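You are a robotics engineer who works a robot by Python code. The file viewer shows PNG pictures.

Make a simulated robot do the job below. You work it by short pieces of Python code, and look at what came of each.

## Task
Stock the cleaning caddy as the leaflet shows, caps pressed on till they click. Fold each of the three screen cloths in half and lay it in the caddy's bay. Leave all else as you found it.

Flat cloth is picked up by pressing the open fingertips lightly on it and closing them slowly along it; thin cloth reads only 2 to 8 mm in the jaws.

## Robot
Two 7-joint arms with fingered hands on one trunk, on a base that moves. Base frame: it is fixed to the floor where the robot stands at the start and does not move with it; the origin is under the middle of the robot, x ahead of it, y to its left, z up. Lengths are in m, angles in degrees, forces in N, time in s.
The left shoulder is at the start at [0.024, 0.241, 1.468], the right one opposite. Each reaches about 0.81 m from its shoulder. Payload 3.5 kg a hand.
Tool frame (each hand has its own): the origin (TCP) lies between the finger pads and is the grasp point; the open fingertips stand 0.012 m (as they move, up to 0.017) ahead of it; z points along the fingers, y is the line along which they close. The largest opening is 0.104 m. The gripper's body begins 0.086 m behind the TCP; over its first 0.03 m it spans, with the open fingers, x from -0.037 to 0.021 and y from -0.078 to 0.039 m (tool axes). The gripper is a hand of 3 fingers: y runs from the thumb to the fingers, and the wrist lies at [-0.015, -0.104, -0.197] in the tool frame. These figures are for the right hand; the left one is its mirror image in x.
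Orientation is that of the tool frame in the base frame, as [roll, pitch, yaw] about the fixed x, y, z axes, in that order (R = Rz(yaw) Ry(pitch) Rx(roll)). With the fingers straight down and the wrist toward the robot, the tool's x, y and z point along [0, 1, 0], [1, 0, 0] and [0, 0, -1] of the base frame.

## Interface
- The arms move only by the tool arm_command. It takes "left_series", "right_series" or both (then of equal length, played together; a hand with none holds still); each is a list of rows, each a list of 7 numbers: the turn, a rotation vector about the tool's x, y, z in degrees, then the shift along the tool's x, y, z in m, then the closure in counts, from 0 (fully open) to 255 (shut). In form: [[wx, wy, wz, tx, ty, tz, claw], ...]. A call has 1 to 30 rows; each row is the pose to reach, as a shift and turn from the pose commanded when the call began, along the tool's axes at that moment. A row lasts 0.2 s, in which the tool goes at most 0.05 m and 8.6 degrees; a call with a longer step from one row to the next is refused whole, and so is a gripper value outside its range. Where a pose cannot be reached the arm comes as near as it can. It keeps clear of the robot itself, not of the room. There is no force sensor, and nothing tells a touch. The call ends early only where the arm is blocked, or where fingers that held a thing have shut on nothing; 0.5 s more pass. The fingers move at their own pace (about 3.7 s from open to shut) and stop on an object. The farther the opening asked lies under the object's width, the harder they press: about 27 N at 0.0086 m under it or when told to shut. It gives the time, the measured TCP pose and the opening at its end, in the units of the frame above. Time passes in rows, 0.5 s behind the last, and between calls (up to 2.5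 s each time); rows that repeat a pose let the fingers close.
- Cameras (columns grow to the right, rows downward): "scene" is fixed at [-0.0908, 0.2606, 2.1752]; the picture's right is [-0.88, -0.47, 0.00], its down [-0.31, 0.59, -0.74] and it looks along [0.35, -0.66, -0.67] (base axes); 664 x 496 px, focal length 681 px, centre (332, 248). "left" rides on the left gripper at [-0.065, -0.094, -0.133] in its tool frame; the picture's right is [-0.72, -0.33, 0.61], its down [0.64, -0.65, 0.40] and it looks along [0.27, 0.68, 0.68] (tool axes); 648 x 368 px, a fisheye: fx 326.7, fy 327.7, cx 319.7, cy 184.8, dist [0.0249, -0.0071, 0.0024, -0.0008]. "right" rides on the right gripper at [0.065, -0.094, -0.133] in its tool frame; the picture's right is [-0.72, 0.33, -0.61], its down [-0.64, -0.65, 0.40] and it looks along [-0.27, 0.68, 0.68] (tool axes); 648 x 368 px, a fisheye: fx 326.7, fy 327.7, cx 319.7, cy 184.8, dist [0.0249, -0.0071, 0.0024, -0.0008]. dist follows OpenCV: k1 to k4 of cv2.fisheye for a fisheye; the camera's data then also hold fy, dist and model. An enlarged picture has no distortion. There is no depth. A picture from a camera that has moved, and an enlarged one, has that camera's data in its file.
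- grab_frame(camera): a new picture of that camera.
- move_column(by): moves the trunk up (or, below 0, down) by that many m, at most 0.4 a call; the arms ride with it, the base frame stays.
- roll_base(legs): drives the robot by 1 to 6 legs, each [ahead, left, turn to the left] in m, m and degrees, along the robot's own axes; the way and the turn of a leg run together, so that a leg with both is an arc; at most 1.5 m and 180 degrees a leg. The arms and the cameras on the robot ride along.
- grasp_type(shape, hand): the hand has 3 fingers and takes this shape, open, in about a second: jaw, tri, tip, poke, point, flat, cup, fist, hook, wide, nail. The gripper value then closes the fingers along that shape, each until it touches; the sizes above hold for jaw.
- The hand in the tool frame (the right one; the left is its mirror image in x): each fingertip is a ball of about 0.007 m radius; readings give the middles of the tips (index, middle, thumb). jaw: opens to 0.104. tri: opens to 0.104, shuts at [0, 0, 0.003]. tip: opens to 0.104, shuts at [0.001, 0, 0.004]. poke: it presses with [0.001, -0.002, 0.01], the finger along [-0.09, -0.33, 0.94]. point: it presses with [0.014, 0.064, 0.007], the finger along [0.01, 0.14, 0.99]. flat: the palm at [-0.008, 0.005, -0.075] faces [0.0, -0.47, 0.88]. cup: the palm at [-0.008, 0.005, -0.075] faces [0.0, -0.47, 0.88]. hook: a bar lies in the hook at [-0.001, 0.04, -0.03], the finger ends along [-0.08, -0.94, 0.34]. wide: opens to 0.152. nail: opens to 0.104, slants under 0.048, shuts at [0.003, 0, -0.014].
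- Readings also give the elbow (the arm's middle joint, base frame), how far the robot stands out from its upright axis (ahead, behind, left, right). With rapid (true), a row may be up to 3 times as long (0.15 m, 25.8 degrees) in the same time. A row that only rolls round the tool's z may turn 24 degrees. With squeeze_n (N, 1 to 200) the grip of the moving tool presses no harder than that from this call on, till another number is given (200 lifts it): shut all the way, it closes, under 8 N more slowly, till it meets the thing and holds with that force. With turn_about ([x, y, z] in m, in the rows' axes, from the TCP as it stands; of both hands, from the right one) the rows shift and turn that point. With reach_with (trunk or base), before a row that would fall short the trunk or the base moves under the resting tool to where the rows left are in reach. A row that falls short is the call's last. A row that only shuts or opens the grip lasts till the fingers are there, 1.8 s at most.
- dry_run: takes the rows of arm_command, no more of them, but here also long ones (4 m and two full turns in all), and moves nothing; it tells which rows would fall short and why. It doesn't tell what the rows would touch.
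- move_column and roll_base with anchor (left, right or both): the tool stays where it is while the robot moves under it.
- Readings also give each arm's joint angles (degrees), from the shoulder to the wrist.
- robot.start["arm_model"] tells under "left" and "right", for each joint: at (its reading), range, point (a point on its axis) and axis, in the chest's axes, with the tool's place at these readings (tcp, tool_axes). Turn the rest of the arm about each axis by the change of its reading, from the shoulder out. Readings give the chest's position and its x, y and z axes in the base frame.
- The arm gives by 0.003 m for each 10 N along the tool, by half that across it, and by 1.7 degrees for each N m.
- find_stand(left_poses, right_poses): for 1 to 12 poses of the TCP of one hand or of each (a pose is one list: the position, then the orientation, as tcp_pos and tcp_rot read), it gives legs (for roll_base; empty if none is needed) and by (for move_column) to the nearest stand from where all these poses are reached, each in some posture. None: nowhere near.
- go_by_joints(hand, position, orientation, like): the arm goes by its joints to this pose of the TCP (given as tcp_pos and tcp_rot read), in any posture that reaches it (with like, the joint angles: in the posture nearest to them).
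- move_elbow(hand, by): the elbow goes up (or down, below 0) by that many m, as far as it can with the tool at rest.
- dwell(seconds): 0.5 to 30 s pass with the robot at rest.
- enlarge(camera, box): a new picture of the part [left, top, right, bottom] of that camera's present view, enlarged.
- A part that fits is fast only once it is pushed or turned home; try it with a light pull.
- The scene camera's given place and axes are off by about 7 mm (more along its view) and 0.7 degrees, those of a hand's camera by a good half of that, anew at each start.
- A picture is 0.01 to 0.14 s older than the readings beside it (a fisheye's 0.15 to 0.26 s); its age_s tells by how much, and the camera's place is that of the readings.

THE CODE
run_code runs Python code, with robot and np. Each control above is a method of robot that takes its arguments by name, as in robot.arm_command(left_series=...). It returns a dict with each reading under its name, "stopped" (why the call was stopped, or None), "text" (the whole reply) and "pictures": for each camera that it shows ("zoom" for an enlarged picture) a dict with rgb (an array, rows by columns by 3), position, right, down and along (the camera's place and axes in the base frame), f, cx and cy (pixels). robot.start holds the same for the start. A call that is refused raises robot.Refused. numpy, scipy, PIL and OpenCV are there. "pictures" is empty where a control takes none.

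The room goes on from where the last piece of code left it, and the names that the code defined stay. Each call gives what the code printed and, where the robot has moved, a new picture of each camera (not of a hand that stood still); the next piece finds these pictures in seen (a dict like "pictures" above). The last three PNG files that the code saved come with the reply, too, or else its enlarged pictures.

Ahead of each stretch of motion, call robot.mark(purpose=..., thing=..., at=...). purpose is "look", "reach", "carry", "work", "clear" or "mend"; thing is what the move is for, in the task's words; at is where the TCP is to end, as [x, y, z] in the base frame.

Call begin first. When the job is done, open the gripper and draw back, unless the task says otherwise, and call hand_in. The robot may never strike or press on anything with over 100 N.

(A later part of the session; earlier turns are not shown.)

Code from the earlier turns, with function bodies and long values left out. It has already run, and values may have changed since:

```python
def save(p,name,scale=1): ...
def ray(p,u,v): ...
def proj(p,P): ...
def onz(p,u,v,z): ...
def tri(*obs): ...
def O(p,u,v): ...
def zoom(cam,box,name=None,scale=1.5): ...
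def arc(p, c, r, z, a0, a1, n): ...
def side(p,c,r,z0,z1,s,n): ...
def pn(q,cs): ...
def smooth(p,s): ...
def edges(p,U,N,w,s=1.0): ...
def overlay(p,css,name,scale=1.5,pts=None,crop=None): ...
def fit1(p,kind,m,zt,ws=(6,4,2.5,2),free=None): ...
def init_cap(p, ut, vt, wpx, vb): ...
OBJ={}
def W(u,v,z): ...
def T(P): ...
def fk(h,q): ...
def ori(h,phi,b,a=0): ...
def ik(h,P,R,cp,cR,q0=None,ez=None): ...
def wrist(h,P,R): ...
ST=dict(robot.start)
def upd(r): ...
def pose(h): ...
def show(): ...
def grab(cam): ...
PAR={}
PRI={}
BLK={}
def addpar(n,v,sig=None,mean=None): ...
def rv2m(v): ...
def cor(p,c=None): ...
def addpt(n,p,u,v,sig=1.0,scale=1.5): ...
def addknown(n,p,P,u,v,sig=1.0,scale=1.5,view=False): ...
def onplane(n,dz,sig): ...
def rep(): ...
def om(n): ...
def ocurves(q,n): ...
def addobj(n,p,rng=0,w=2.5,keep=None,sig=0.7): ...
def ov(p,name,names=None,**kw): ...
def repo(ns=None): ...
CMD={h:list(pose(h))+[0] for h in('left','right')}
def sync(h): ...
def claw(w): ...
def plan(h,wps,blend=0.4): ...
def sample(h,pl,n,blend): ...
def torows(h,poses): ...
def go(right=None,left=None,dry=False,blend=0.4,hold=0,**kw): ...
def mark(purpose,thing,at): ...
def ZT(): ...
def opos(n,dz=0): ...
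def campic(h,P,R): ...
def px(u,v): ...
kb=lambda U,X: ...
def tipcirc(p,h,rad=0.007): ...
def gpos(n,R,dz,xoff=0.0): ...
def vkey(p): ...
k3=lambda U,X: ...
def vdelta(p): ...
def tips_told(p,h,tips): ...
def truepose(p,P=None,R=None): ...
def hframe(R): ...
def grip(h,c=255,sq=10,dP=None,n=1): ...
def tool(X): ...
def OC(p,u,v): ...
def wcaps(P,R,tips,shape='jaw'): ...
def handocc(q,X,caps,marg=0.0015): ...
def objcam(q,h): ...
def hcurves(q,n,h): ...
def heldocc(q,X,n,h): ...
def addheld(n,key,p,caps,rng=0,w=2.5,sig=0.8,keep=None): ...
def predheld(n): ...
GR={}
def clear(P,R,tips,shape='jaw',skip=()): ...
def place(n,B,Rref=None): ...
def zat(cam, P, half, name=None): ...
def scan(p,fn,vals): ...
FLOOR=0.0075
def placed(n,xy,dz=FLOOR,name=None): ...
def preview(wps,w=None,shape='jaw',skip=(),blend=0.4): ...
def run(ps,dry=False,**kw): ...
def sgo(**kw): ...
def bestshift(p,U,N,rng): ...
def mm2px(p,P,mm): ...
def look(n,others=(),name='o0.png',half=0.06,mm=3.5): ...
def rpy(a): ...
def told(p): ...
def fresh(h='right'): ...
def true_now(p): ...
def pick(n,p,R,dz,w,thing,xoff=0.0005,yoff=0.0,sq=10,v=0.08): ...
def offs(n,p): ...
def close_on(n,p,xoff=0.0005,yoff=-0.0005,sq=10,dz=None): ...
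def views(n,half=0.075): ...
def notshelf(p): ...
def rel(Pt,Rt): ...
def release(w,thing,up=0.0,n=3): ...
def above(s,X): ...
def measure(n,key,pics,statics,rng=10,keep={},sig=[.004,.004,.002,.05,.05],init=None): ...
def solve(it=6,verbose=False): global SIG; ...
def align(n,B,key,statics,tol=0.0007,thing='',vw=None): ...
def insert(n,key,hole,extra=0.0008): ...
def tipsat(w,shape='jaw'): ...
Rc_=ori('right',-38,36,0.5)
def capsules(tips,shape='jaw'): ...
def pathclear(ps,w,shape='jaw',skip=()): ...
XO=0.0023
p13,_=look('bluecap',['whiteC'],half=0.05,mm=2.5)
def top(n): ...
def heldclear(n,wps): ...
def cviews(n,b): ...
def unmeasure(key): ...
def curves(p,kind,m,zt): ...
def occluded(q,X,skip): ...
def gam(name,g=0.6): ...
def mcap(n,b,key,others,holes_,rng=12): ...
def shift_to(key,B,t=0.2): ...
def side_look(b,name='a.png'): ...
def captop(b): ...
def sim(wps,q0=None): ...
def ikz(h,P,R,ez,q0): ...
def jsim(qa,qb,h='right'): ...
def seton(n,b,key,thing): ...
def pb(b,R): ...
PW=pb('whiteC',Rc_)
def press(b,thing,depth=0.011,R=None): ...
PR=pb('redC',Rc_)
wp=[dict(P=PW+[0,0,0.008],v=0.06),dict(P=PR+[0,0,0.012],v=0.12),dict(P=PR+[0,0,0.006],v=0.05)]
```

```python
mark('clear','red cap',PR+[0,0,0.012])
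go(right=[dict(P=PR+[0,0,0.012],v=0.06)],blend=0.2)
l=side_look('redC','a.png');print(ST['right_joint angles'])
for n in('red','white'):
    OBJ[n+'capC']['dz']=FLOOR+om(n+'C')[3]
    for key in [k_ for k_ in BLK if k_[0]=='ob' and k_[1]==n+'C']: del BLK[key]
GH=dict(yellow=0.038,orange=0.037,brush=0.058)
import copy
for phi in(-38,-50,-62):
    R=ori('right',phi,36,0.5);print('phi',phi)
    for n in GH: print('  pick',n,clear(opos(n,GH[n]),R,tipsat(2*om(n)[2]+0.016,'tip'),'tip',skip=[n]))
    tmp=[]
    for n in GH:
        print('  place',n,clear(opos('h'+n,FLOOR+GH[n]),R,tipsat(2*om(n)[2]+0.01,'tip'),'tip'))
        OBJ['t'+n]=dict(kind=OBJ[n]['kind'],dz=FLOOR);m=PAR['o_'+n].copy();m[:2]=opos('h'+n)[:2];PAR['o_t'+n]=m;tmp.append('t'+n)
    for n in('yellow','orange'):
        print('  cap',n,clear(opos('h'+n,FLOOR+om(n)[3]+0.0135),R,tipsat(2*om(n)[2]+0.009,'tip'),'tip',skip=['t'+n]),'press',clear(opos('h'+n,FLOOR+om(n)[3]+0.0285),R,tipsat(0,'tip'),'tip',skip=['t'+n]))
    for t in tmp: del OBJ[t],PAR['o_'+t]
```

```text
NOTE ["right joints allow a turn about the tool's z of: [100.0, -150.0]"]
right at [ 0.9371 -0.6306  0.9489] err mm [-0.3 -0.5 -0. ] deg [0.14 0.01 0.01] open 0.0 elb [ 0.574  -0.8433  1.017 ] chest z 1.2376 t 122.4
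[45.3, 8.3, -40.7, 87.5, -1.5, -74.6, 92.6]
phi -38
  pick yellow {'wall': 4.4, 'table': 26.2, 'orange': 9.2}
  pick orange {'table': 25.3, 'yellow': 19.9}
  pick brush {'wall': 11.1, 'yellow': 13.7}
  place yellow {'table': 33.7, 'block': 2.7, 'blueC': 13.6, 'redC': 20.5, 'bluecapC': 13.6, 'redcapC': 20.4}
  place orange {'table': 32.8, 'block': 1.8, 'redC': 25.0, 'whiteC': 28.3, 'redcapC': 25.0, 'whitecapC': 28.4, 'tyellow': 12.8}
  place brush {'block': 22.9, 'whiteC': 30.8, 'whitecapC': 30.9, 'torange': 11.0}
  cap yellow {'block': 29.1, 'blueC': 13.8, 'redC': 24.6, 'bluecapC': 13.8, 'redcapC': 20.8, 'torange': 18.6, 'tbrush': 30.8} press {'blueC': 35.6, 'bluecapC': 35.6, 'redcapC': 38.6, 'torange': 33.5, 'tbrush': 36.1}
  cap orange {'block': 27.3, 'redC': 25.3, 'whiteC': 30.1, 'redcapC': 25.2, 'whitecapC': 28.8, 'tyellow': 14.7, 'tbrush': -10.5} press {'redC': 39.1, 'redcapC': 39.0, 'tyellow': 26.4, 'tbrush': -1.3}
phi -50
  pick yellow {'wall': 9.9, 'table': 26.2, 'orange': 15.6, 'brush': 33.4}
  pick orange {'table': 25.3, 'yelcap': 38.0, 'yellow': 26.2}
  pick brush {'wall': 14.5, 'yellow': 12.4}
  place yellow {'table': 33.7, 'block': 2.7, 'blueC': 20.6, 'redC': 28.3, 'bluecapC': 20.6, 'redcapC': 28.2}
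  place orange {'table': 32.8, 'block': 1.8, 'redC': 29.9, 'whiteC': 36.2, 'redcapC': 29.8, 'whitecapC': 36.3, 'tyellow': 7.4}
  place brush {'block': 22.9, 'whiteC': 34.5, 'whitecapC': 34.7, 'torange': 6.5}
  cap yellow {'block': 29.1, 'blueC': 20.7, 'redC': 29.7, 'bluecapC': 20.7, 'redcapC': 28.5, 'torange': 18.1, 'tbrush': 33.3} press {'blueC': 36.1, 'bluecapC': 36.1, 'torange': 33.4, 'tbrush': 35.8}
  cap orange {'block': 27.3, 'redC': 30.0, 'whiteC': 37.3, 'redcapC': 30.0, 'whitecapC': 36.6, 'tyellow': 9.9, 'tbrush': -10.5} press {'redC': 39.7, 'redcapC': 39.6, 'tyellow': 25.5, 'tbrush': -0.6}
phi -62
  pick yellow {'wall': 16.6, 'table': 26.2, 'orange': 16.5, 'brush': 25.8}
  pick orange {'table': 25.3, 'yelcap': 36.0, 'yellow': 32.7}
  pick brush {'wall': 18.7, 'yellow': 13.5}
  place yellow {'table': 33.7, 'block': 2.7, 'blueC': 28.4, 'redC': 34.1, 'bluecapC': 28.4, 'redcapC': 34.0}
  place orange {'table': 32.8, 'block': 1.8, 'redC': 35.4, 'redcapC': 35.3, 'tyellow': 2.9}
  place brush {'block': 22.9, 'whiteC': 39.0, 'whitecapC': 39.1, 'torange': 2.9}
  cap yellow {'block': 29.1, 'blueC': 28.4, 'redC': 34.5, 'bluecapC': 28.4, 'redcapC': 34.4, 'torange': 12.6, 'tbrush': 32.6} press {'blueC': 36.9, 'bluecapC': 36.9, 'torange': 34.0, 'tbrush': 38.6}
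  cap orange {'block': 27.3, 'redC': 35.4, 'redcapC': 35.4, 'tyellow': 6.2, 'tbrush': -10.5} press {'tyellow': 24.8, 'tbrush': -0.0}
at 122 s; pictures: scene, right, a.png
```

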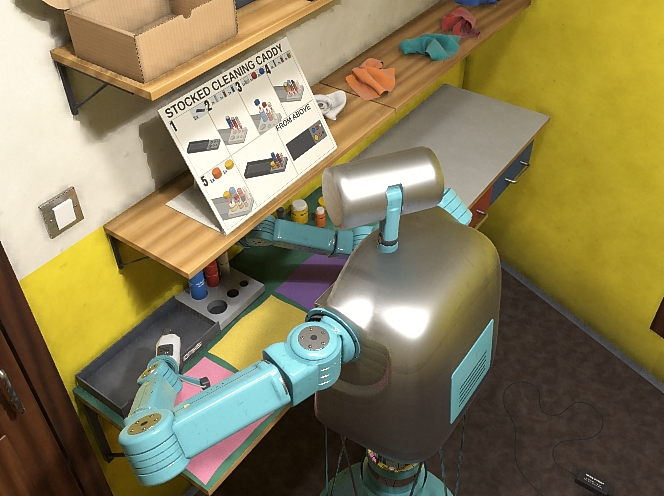

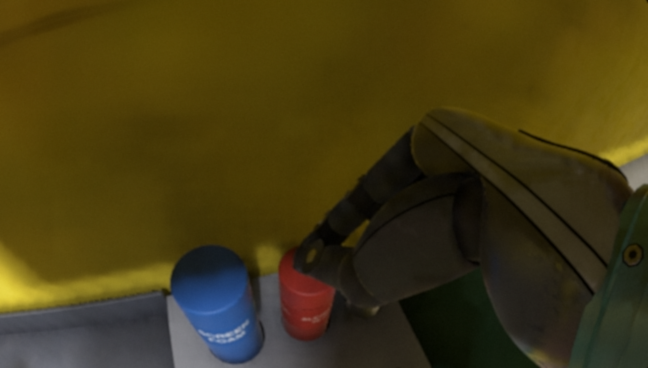

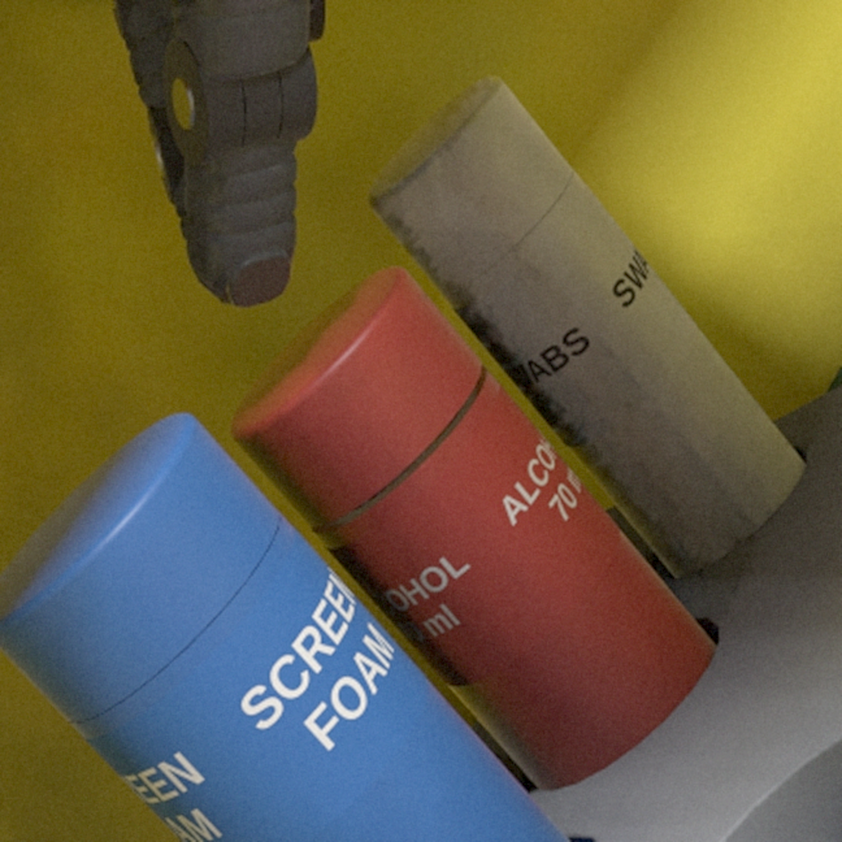

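```python
PAR['o_redC'][:2]+=(hframe(Rc_)@np.array([0.0008,0.0005,0]))[:2];PRI['o_redC'][0][:2]=PAR['o_redC'][:2]
l=press('redC','red cap',depth=0.0148)
```

```text
NOTE ["right joints allow a turn about the tool's z of: [90.0, -140.0]"]
right at [ 0.9374 -0.6289  0.9374] err mm [-0.5  1.4 15.3] deg [ 0.8  -1.1   0.35] open 0.0 elb [ 0.5677 -0.8422  1.011 ] chest z 1.2379 t 124.3
[[0.002, 0.0039, 0.0034], [-0.0084, -0.0035, -0.048], [0.0029, -0.0055, 0.0031]]
at 124 s; pictures: scene, right, b.png
```

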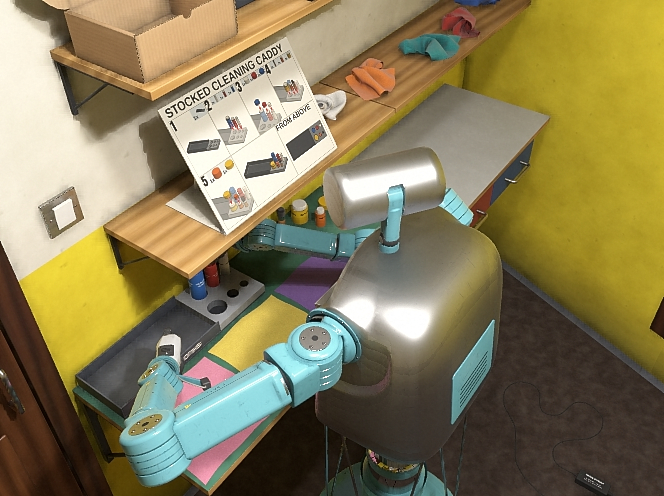

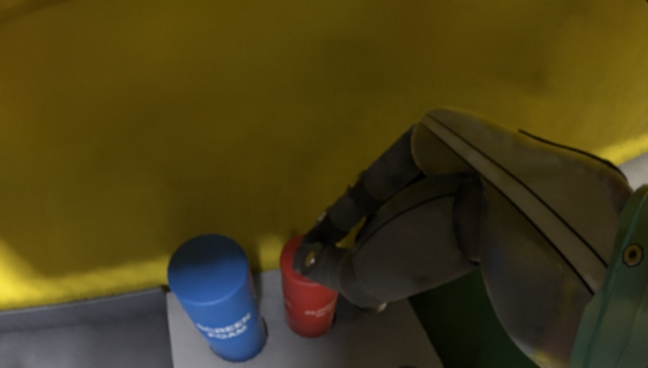

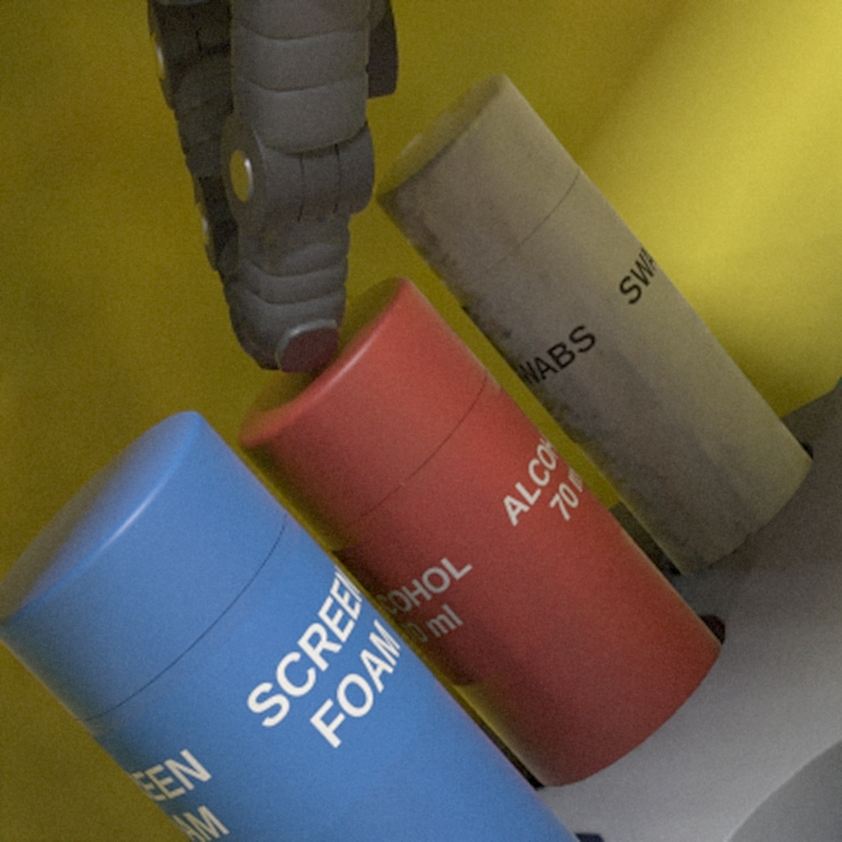

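```python
mark('clear','red cap',PR+[0,0,0.014])
go(right=[dict(P=PR+[0,0,0.014],v=0.07)],blend=0.2)
l=side_look('redC','a.png')
GH=dict(yellow=0.043,orange=0.042,brush=0.060)
Ry=ori('right',-56,36,0.5);G=opos('yellow',GH['yellow'])-hframe(Ry)@np.array([XO,0,0])
wp=[dict(P=W(0.885,-0.69,0.955),c=claw(0.014),v=0.16),dict(P=W(0.85,-0.86,0.95),c=claw(0.045),v=0.18),dict(P=G-0.085*Ry[:,2],R=Ry,c=claw(0.068),v=0.18),dict(P=G,v=0.1)]
preview(wp,shape='tip');sim(wp)
```

```text
NOTE ["right joints allow a turn about the tool's z of: [100.0, -150.0]"]
right at [ 0.9372 -0.6307  0.9507] err mm [-0.2 -0.6 -0.2] deg [0.06 0.07 0.11] open 0.0 elb [ 0.5751 -0.8442  1.018 ] chest z 1.2377 t 125.7
clearances {'wall': 15.0, 'blueC': 31.9, 'redC': 19.2, 'whiteC': 19.2, 'bluecapC': 27.0, 'redcapC': 13.0, 'whitecapC': 11.9, 'shelf': 21.1, 'orange': 17.8, 'yellow': 3.1, 'brush': 31.5, 'table': 31.2}
[ 0.9316 -0.6367  0.9514] [ 45.  10. -41.  90.  -1. -76.  93.] 0.0 [ 0.5713 -0.8507  1.0155]
[ 0.897  -0.6783  0.9539] [ 39.  18. -38. 103.   2. -79.  92.] 0.0 [ 0.5445 -0.8924  1.0019]
[ 0.8745 -0.7411  0.9535] [ 33.  28. -33. 112.   8. -78.  90.] 0.0 [ 0.513  -0.9453  1.0019]
[ 0.8602 -0.8105  0.9515] [ 27.  38. -26. 115.  16. -72.  88.] 0.0 [ 0.4781 -0.9972  1.0161]
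[ 0.8559 -0.8796  0.9481] [ 21.  47. -19. 114.  23. -65.  87.] 0.0 [ 0.4494 -1.0338  1.0365]
[ 0.8718 -0.9482  0.942 ] [ 20.  50. -14. 106.  25. -60.  87.] 0.0 [ 0.4437 -1.0457  1.0476]
[ 0.8889 -1.0151  0.9353] [ 21.  51. -12.  96.  26. -57.  86.] 0.0 [ 0.4482 -1.0502  1.0551]
[ 0.9074 -1.0319  0.9127] [ 25.  47. -14.  88.  24. -53.  85.] 0.0 [ 0.4633 -1.0375  1.0471]
[ 0.9267 -1.0192  0.8809] [ 28.  42. -17.  80.  19. -49.  84.] 0.0 [ 0.4817 -1.0153  1.034 ]
[ 0.9364 -1.0128  0.8649] [ 30.  39. -18.  75.  18. -47.  84.] 0.0 [ 0.4915 -1.0036  1.0291]
[ 0.9364 -1.0128  0.8649] [ 30.  39. -18.  75.  18. -47.  84.] 0.0 [ 0.4915 -1.0036  1.0291]
at 126 s; pictures: scene, right, a.png
```

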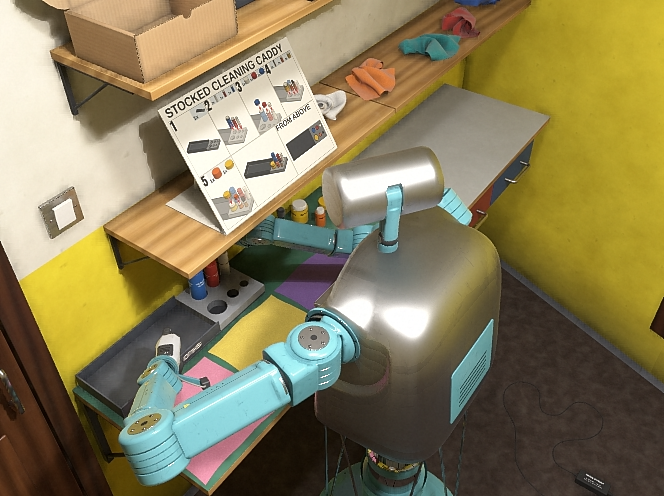

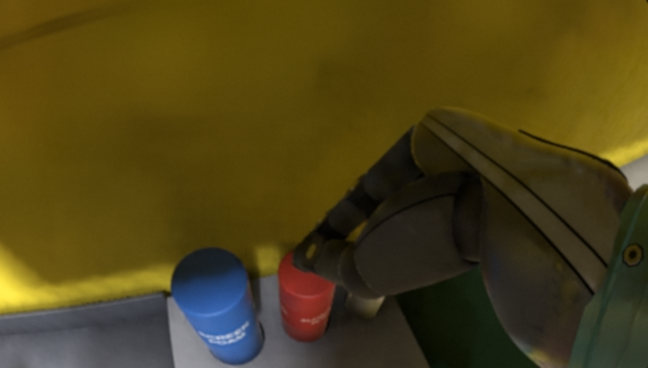

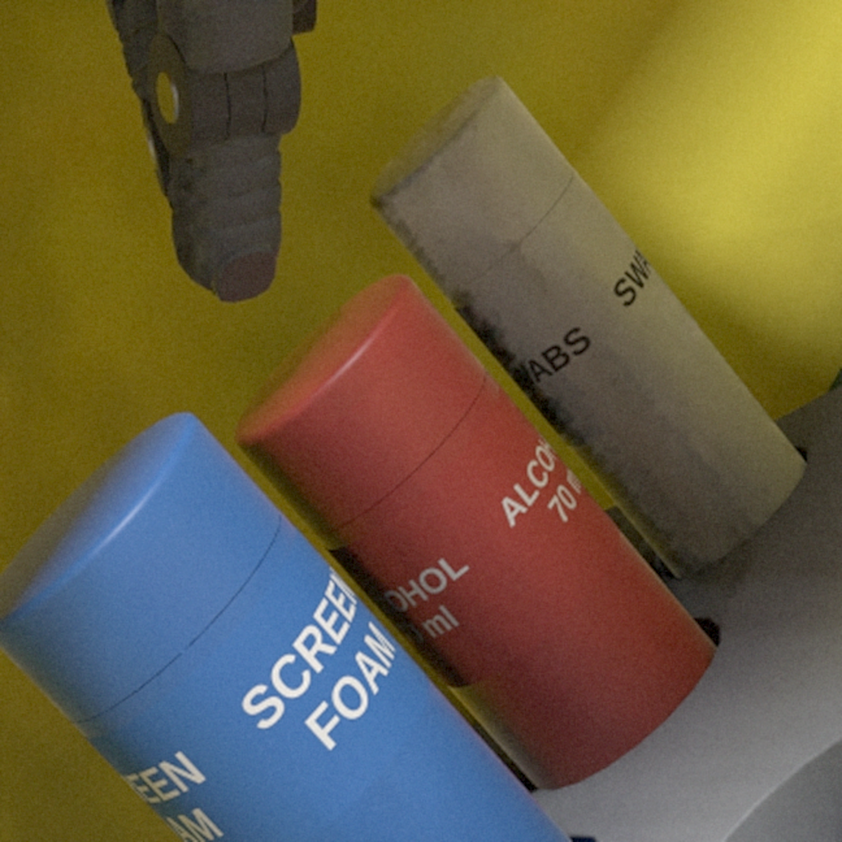

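```python
Pt,Rt=true_now(p13)
for nm,(u,v) in dict(DIP=(733,333),PIP=(800,155),iDIP=(615,110)).items():
    o,d=ray(*OC(p13,u,v));o=Rt.T@(o-Pt);d=Rt.T@d
    print(nm,[o+d*(x-o[0])/d[0] for x in(0.0,-0.003,0.011)])
```

```text
DIP [array([ 0.    , -0.0002, -0.0346]), array([-0.003 ,  0.0039, -0.0303]), array([ 0.011 , -0.0155, -0.0504])]
PIP [array([ 0.    ,  0.0236, -0.0366]), array([-0.003 ,  0.0288, -0.0324]), array([ 0.011 ,  0.0043, -0.0521])]
iDIP [array([0.    , 0.0588, 0.0084]), array([-0.003 ,  0.0657,  0.0147]), array([ 0.011 ,  0.0337, -0.0146])]
at 126 s; pictures: none, as the robot has not moved
```

```python
_caps=capsules
def capsules(tips,shape='jaw'):
    C=_caps(tips,shape)
    if shape=='tip':
        a=np.array([-0.0094,-0.0037,-0.0456]);D=np.array([-0.011,0.003,-0.032]);Pp=np.array([-0.011,0.027,-0.034]);M=np.array([-0.013,0.025,-0.080])
        C[3:6]=[(a,D,0.008),(D,Pp,0.0092),(Pp,M,0.0105)]
    return C
Ry=ori('right',-54,36,1.5);G=opos('yellow',GH['yellow'])-hframe(Ry)@np.array([0.0005,0,0])
Hy=G-0.095*Ry[:,2]+W(-0.02,0.02,0)
wp=[dict(P=W(0.885,-0.69,0.953),c=claw(0.016),v=0.16),dict(P=W(0.85,-0.86,0.95),c=claw(0.045),v=0.18),dict(P=Hy,R=Ry,c=claw(0.068),v=0.18)]
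preview(wp,shape='tip');print(clear(Hy,Ry,tipsat(0.104)),clear(G,Ry,tipsat(0.068)))
mark('reach','yellow key gel jar',G)
sgo(right=wp)
r=upd(robot.grasp_type(shape='jaw',hand='right'));CMD['right'][2]=0
print(ST['right_joint angles'])
wp=[dict(P=G-0.05*Ry[:,2],c=claw(0.074),t=1.1),dict(P=G,c=claw(0.068),v=0.08)]
preview(wp)
```

```text
clearances {'wall': 31.9, 'blueC': 31.9, 'redC': 19.1, 'whiteC': 18.3, 'bluecapC': 27.0, 'redcapC': 12.9, 'whitecapC': 11.0, 'shelf': 22.8}
{'shelf': np.float64(35.4)} {'wall': 9.4, 'table': 26.5, 'yellow': 6.4, 'orange': 20.8, 'brush': 31.2}
NOTE ["right joints allow a turn about the tool's z of: [140.0, -50.0]"]
right at [ 0.872  -1.0234  0.9413] err mm [ 0.5 -0.4 -0.5] deg [-0.08  0.05 -0.02] open 0.0716 elb [ 0.4309 -1.0684  1.072 ] chest z 1.2371 t 129.0
[17.3, 56.5, -12.5, 100.7, 26.3, -55.2, 91.0]
clearances {'shelf': 36.3, 'yellow': 6.4, 'orange': 20.8, 'wall': 9.4, 'table': 26.5, 'brush': 31.2}
at 130 s; pictures: scene, right
```

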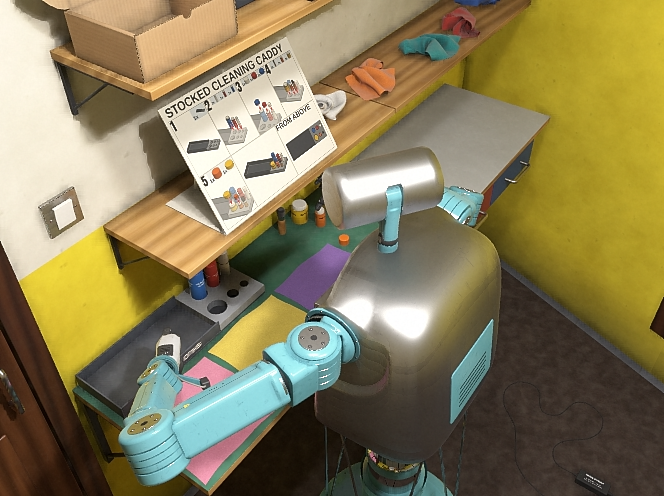

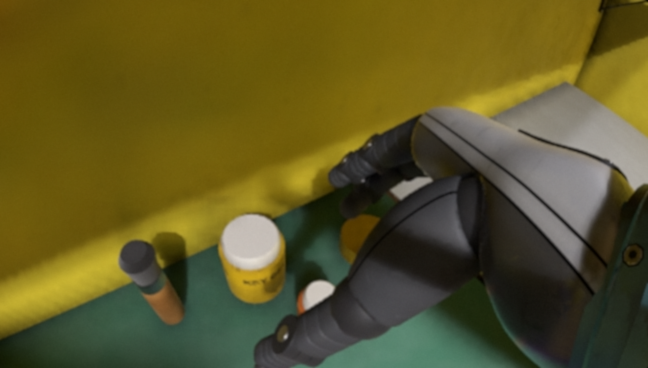

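```python
fresh()
p16,dt=look('yellow',['brush'],half=0.05,mm=3)
G=opos('yellow',GH['yellow'])-hframe(Ry)@np.array([0.0005,0,0])
wp=[dict(P=G-0.05*Ry[:,2],c=claw(0.074),t=1.1),dict(P=G,c=claw(0.067),v=0.08)]
mark('reach','yellow key gel jar',G)
sgo(right=wp);fresh()
p17,_=look('yellow',['brush'],half=0.055,mm=3)
o,Hf=offs('yellow',p17)
```

```text
[(array([-1., -5.]), 72), (array([-1., -3.]), 48)]
view delta [-0.2051 -0.1314 -0.4329] [ 0.0253  0.1033 -0.014 ]
yellow [ 0.9384 -1.0118] [0.0261 0.0508 0.0229 0.0208 0.0629] [0.4609 0.4279]
NOTE ["right joints allow a turn about the tool's z of: [80.0, -40.0]"]
right at [ 0.9389 -1.012   0.8641] err mm [ 0.8  0.1 -0.5] deg [-0.02 -0.03  0.08] open 0.0675 elb [ 0.4923 -1.0093  1.034 ] chest z 1.2371 t 135.0
[(array([-3., -7.]), 37), (array([-1., -5.]), 48)]
view delta [-1.2745  0.139  -0.1139] [-0.0104  0.0667  0.0161]
yellow [ 0.9386 -1.0119] [0.0261 0.0509 0.0229 0.0208 0.0629] [0.451  0.4232]
obj base rel TCP (x,y,z) mm [  0.3338   0.7812 -42.4121]
at 135 s; pictures: scene, right, o0.png
```

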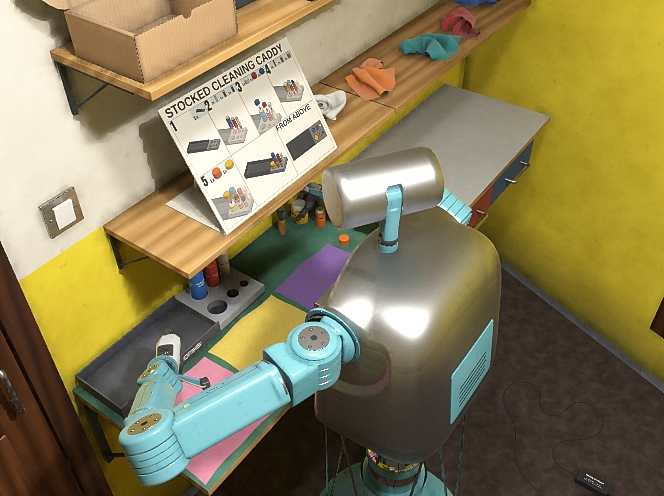

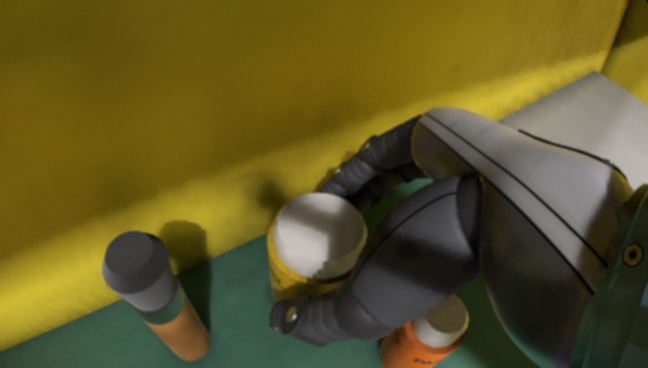

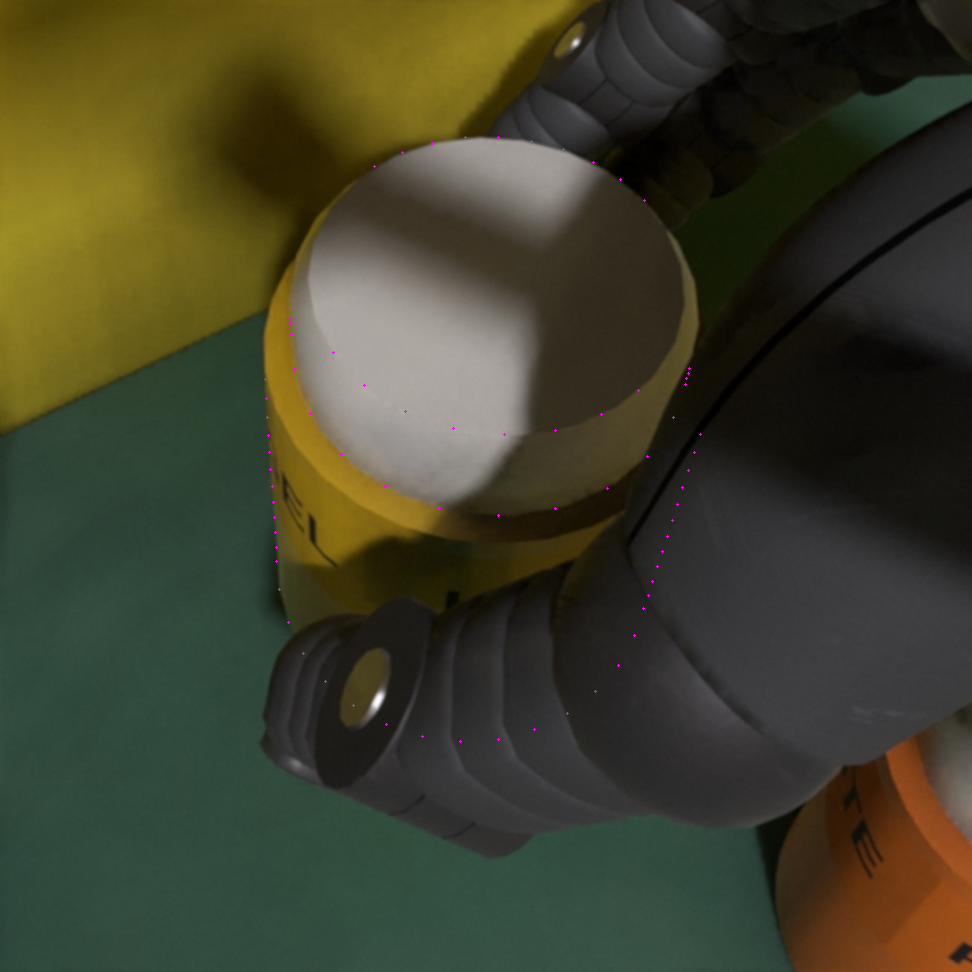

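```python
mark('reach','yellow key gel jar',G)
close_on('yellow',p17,xoff=0.0005,yoff=-0.0003,sq=10,dz=0.0432)
fresh()
def lean(n,dx=-1.2,dy=0.0):
    # expected lean of the axis in the hand (deg along x', y)
    R=pose('right')[1];Hf=hframe(R);g0,g1=GR[n];ax=R@g1+Hf@np.radians([dx,dy,0]);ax/=np.linalg.norm(ax)
    B=R@g0;H=-B[2];B=B+(R@g1-ax)*H;GR[n]=(R.T@B,R.T@ax)
lean('yellow',-1.0)
P0=CMD['right'][0].copy()
Pt,Rt=place('yellow',opos('hyellow',0.038));Pc,Rc=rel(Pt,Rt)
wp=[dict(P=P0+W(-0.004,0.002,0.045),v=0.12),dict(P=W(0.90,-0.985,P0[2]+0.072),v=0.14),dict(P=W(0.84,-0.92,P0[2]+0.07),v=0.2),dict(P=W(0.83,-0.66,Pc[2]+0.012),R=Rc,v=0.22),dict(P=Pc+W(-0.008,-0.015,0.006),v=0.18),dict(P=Pc,v=0.07)]
preview(wp,0.05);heldclear('yellow',wp);print(clear(Pt-[0,0,0.0305],Rt,tipsat(0.064)))
```

```text
obj base rel TCP (x,y,z) mm [  0.3338   0.7812 -42.4121]
NOTE ["right joints allow a turn about the tool's z of: [80.0, -40.0]"]
right at [ 0.9387 -1.0133  0.8649] err mm [ 0.1 -0.2 -0.5] deg [-0.02 -0.03  0.08] open 0.0456 elb [ 0.4923 -1.0093  1.034 ] chest z 1.2371 t 136.9
[[0.0064, 0.0292, 0.004], [-0.0109, 0.029, 0.0044], [-0.0001, -0.0319, 0.0024]]
clearances {'wall': 14.3, 'table': 30.3, 'orange': 23.4, 'brush': 35.0, 'redcapC': 35.3, 'block': 34.0, 'redC': 36.1, 'blueC': 21.5, 'bluecapC': 21.5}
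held clearances {'orange': 14.4, 'brush': 25.8, 'block': 7.4, 'blueC': 25.4, 'bluecapC': 25.4}
{'table': 34.2, 'block': 3.2, 'blueC': 19.3, 'redC': 29.8, 'bluecapC': 19.3, 'redcapC': 29.0}
at 137 s; pictures: scene, right
```

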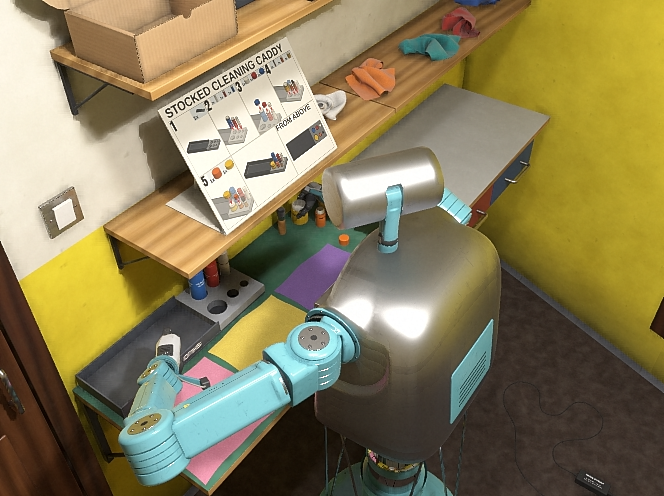

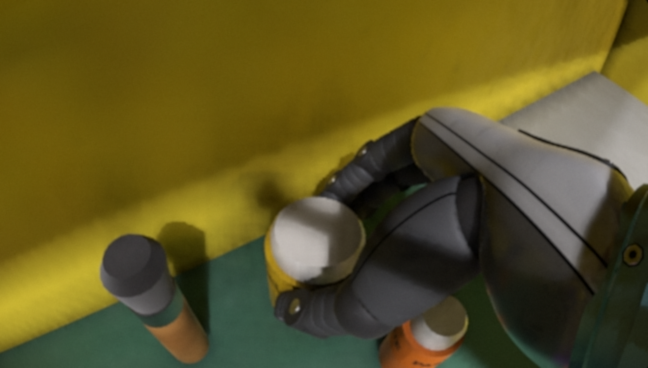

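```python
mark('carry','yellow key gel jar',Pt-[0,0,0.0305])
sgo(right=wp)
import io,contextlib
def mjar(n,key,st,rng=14):
    vs=views(n,0.065)
    rx=zoom('right',[120,150,500,368]);caps=wcaps(*pose('right'),ST['right_fingertips'],ST['right_shape'])
    if key not in PAR: addpar(key,predheld(n),[.004,.004,.002,.05,.05])
    for rg in(8,0):
        for s in st.get('rx',[]): addobj(s,rx,rng=rg,keep=lambda U,X,s=s:~handocc(cor(rx),X,caps,0.003)&~heldocc(cor(rx),X,n,PAR[key])&above(s,X))
        solve(3)
    with contextlib.redirect_stdout(io.StringIO()): measure(n,key,vs,st,rng=rng)
    measure(n,key,vs,st,rng=2)
    print('off from hole mm',T(PAR[key][:3]-opos('h'+n,0.0305))*1000,'view',vdelta(rx)[0]);return vs
vs=mjar('yellow','h_y1',{'rx':['hblue'],'right':['hyellow'],'left':['hyellow','hbrush']})
```

```text
NOTE ["right joints allow a turn about the tool's z of: [60.0, -360.0]"]
right at [ 0.8658 -0.5663  0.9021] err mm [ 0.1 -0.4 -1.1] deg [0.04 0.09 0.1 ] open 0.0454 elb [ 0.5547 -0.7854  1.001 ] chest z 1.2373 t 141.0
[('right', ([0.0, 0.0], 41)), ('hyellow', None), ('left', ([-1.0, -1.0], 57)), ('hyellow', ([1.0, 0.0], 20)), ('hbrush', ([0.0, 0.0], 36)), ('scene', ([1.0, 1.0], 52))]
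base [ 0.8645 -0.5625  0.8613] above table 0.0398 tilt(axis lean u,v deg) [-0.6129 -0.3865] sig [0.4426 0.4324 0.443 ] [0.1367 0.1767]
off from hole mm [-1.8745  2.7372  9.2657] view [-0.7747  0.7766  1.1635]
at 141 s; pictures: scene, right, m.png
```

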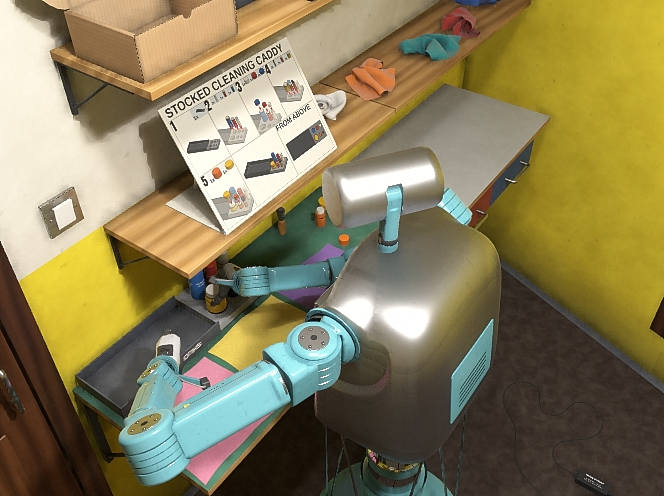

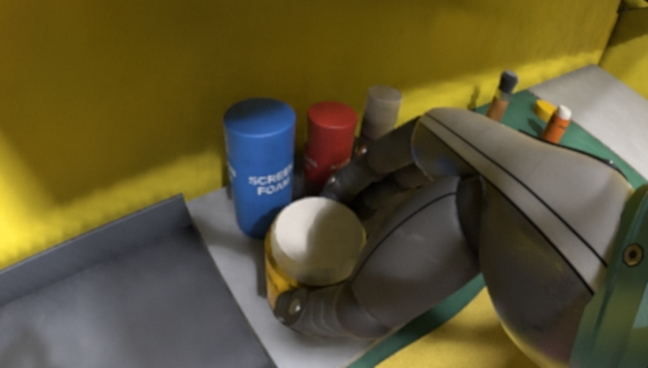

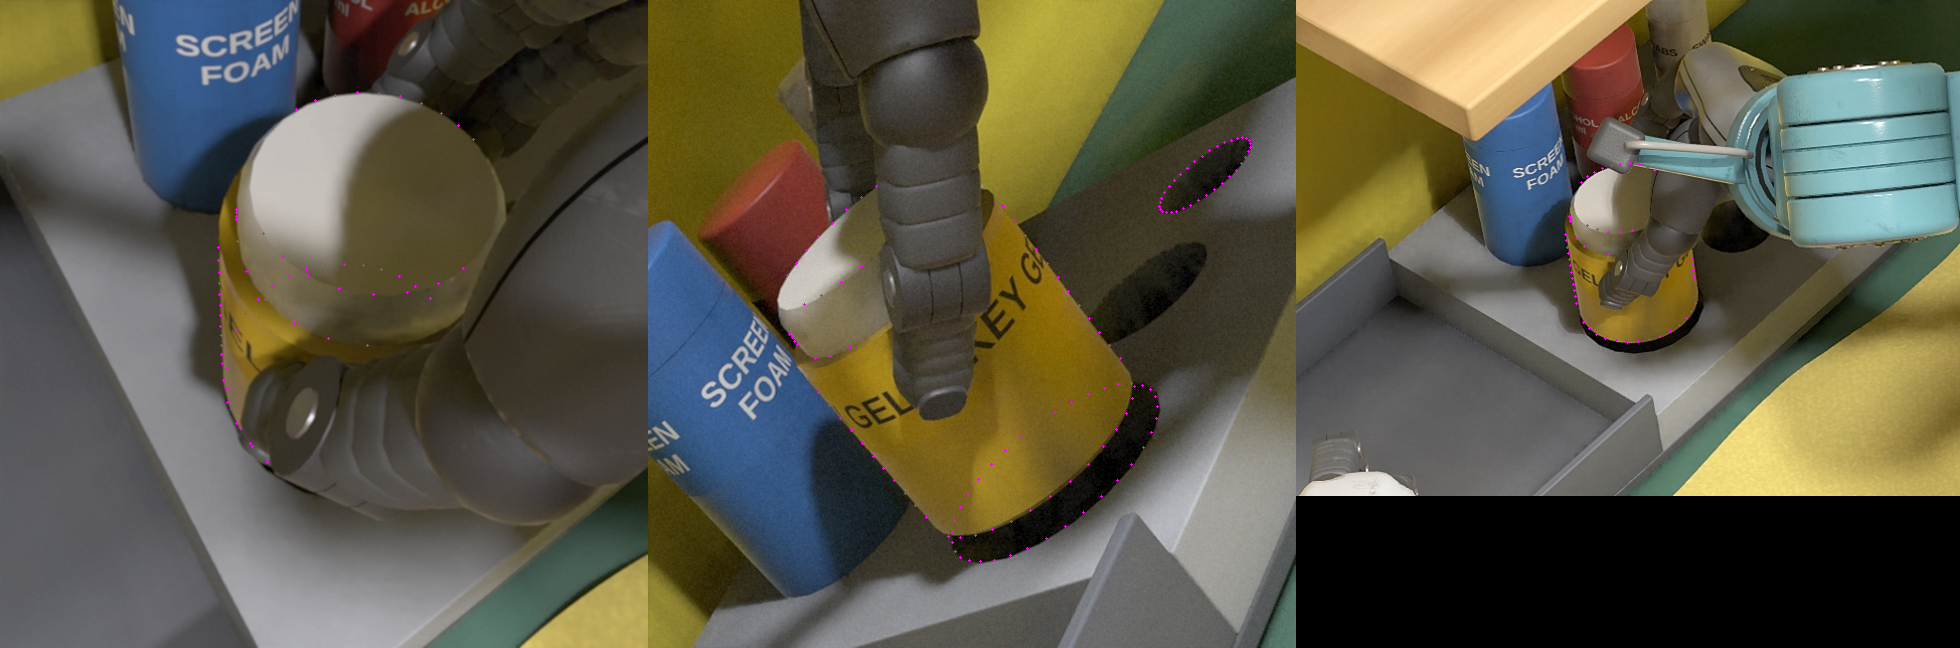

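```python
shift_to('h_y1',opos('hyellow',0.033),t=0.3)
vs=mjar('yellow','h_y2',{'rx':['hblue'],'right':['hyellow'],'left':['hyellow','hbrush'],'scene':['hyellow']},rng=8)
```

```text
shift [ 1.8745 -2.7372 -6.7657]
NOTE ["right joints allow a turn about the tool's z of: [60.0, -360.0]"]
right at [ 0.8677 -0.5689  0.896 ] err mm [ 0.1 -0.2 -0.5] deg [0.1  0.01 0.2 ] open 0.0454 elb [ 0.553  -0.7877  1.    ] chest z 1.2374 t 142.0
[('right', ([0.0, 0.0], 38)), ('hyellow', None), ('left', ([0.0, 0.0], 57)), ('hyellow', ([0.0, 0.0], 16)), ('hbrush', ([0.0, 0.0], 36)), ('scene', ([0.0, 0.0], 53)), ('hyellow', ([0.0, 1.0], 16))]
base [ 0.8667 -0.5661  0.8538] above table 0.0323 tilt(axis lean u,v deg) [-0.6184 -0.3906] sig [0.4326 0.4249 0.4298] [0.1396 0.1724]
off from hole mm [ 0.2465 -0.8643  1.8185] view [-0.5401 -0.103   0.3064]
at 142 s; pictures: scene, right, m.png
```

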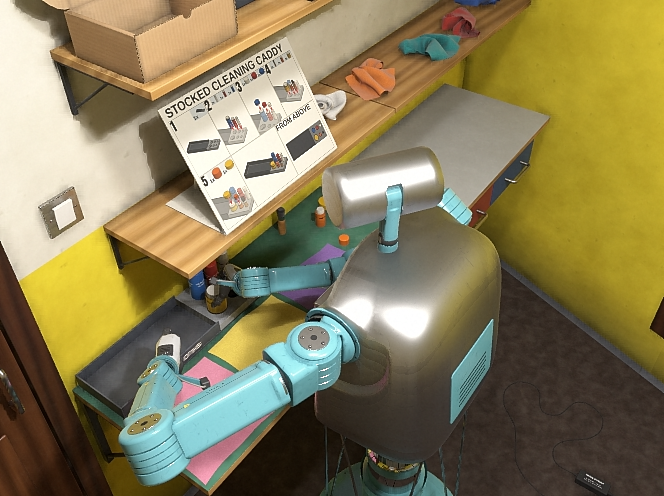

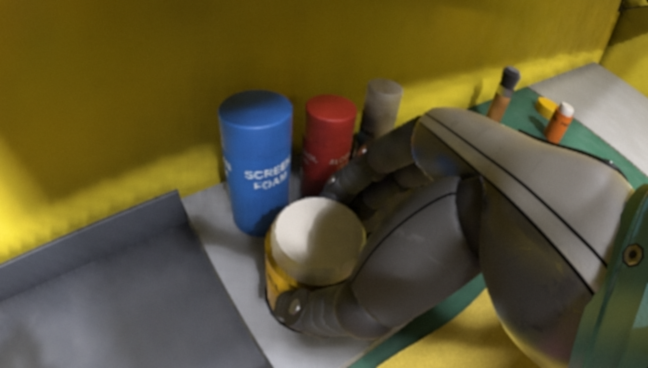

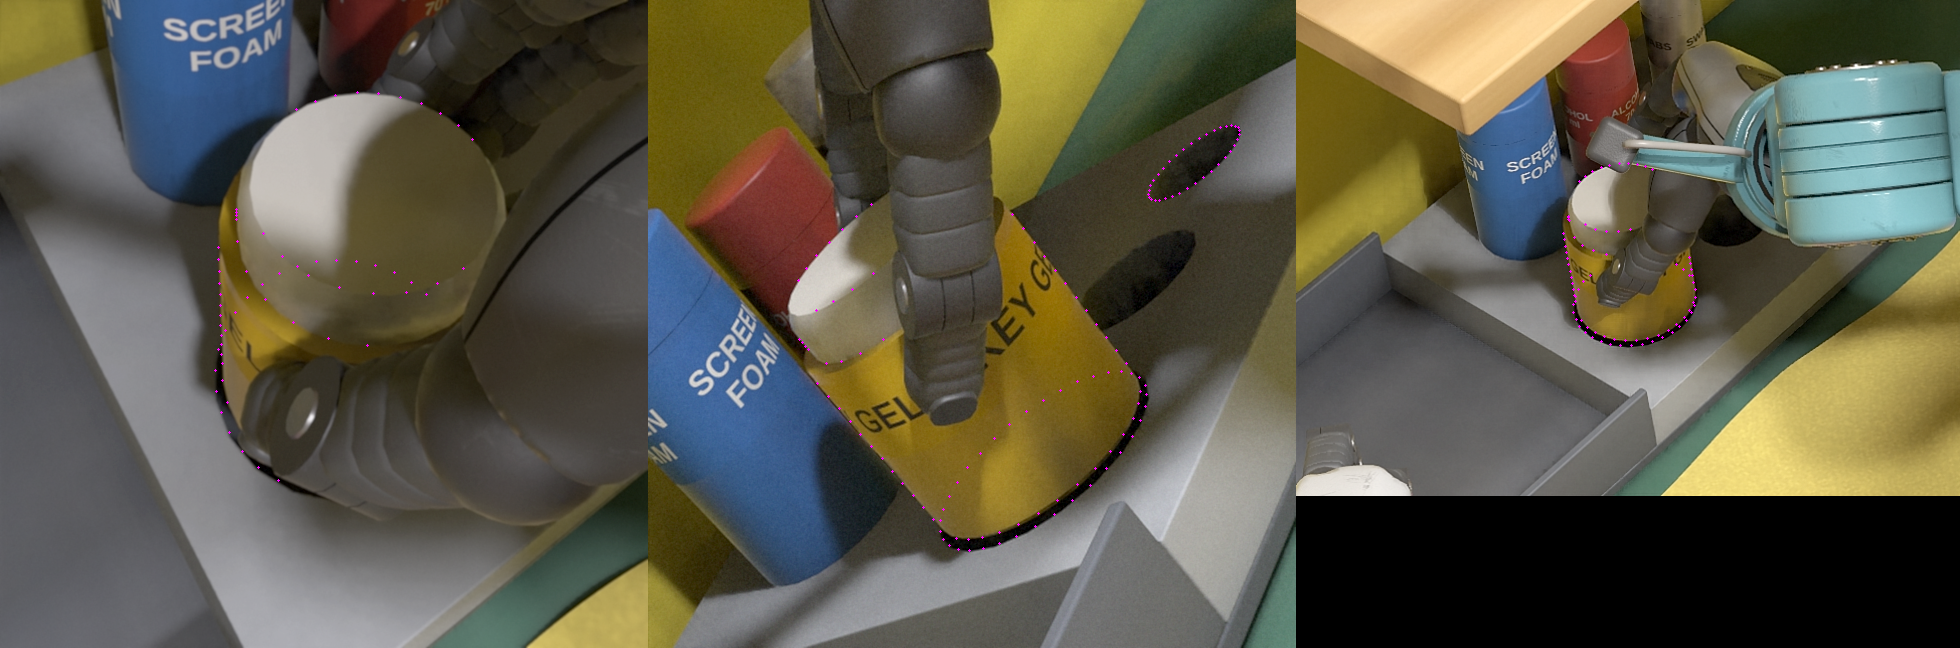

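```python
mark('carry','yellow key gel jar',CMD['right'][0]-[0,0,0.025])
h=insert('yellow','h_y2','hyellow')
```

```text
shift [ -0.2465   0.8643 -25.6185]
NOTE ["right joints allow a turn about the tool's z of: [90.0, -360.0]"]
right at [ 0.8676 -0.5677  0.8718] err mm [0.3 0.1 0.9] deg [ 0.09 -0.12  0.24] open 0.0448 elb [ 0.5466 -0.7856  0.995 ] chest z 1.2374 t 143.6
base now [ 0.8667 -0.5649  0.8298] above floor mm 0.8076677535385282
at 144 s; pictures: scene, right, o1.png
```

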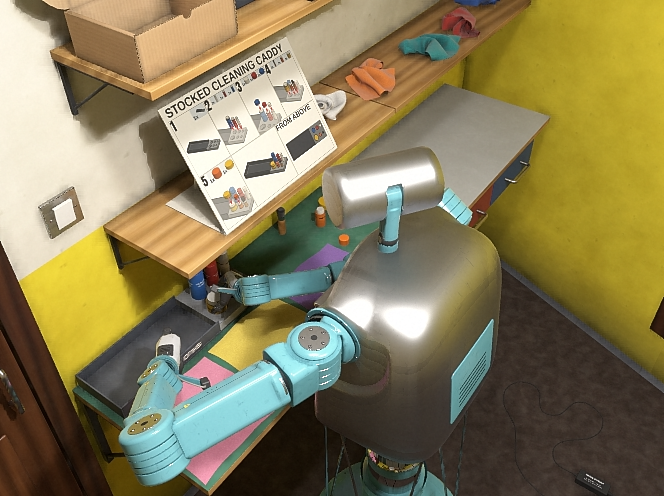

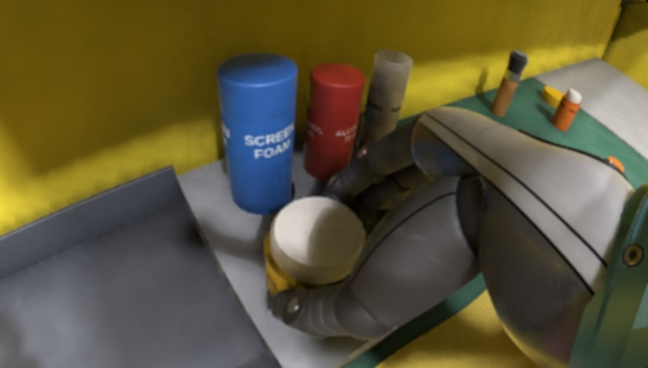

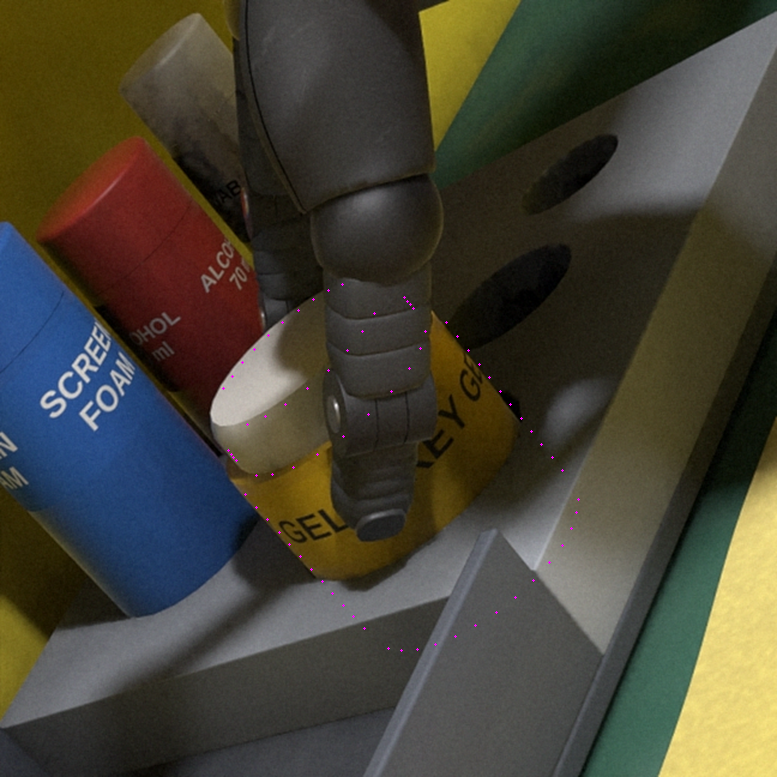

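```python
placed('yellow',opos('hyellow')[:2])
release(0.064,'yellow key gel jar',0.001,n=2)
Ro=ori('right',-46,36,1.5);G=opos('orange',0.0432)-hframe(Ro)@np.array([0.0005,0,0])
P,R,_=CMD['right']
wp=[dict(P=P-0.06*R[:,2],v=0.12),dict(P=W(0.815,-0.70,0.93),v=0.2),dict(P=W(0.82,-0.95,0.93),R=Ro,c=claw(0.05),v=0.22),dict(P=G-0.06*Ro[:,2],c=claw(0.047),v=0.18),dict(P=G,v=0.09)]
preview(wp)
mark('reach','orange paste jar',G)
sgo(right=wp);fresh()
p18,_=look('orange',['brush'],half=0.05,mm=3)
o,Hf=offs('orange',p18)
```

```text
NOTE ["right joints allow a turn about the tool's z of: [90.0, -360.0]"]
right at [ 0.8673 -0.5681  0.8714] err mm [-0.1 -0.4 -0.5] deg [0.1  0.01 0.2 ] open 0.0637 elb [ 0.5466 -0.7856  0.995 ] chest z 1.2374 t 145.0
clearances {'table': 26.4, 'block': 5.5, 'blueC': 21.1, 'redC': 28.9, 'bluecapC': 21.1, 'redcapC': 28.1, 'yellowC': 1.9, 'orange': 6.3, 'yelcap': 34.6}
NOTE ["right joints allow a turn about the tool's z of: [110.0, -90.0]"]
right at [ 0.8711 -1.0309  0.8638] err mm [ 0.2 -0.1 -0.9] deg [ 0.13 -0.18 -0.12] open 0.0473 elb [ 0.4358 -1.0748  1.086 ] chest z 1.238 t 149.5
[(array([ 0., -8.]), 46), (array([ 1., -3.]), 49)]
view delta [-0.7475  0.3961 -0.2988] [0.016  0.0661 0.0022]
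orange [ 0.8712 -1.0305] [0.0156 0.049  0.0124 0.0103 0.0611] [0.4261 0.4031]
obj base rel TCP (x,y,z) mm [  0.251    0.7374 -41.9491]
at 150 s; pictures: scene, right, o0.png
```

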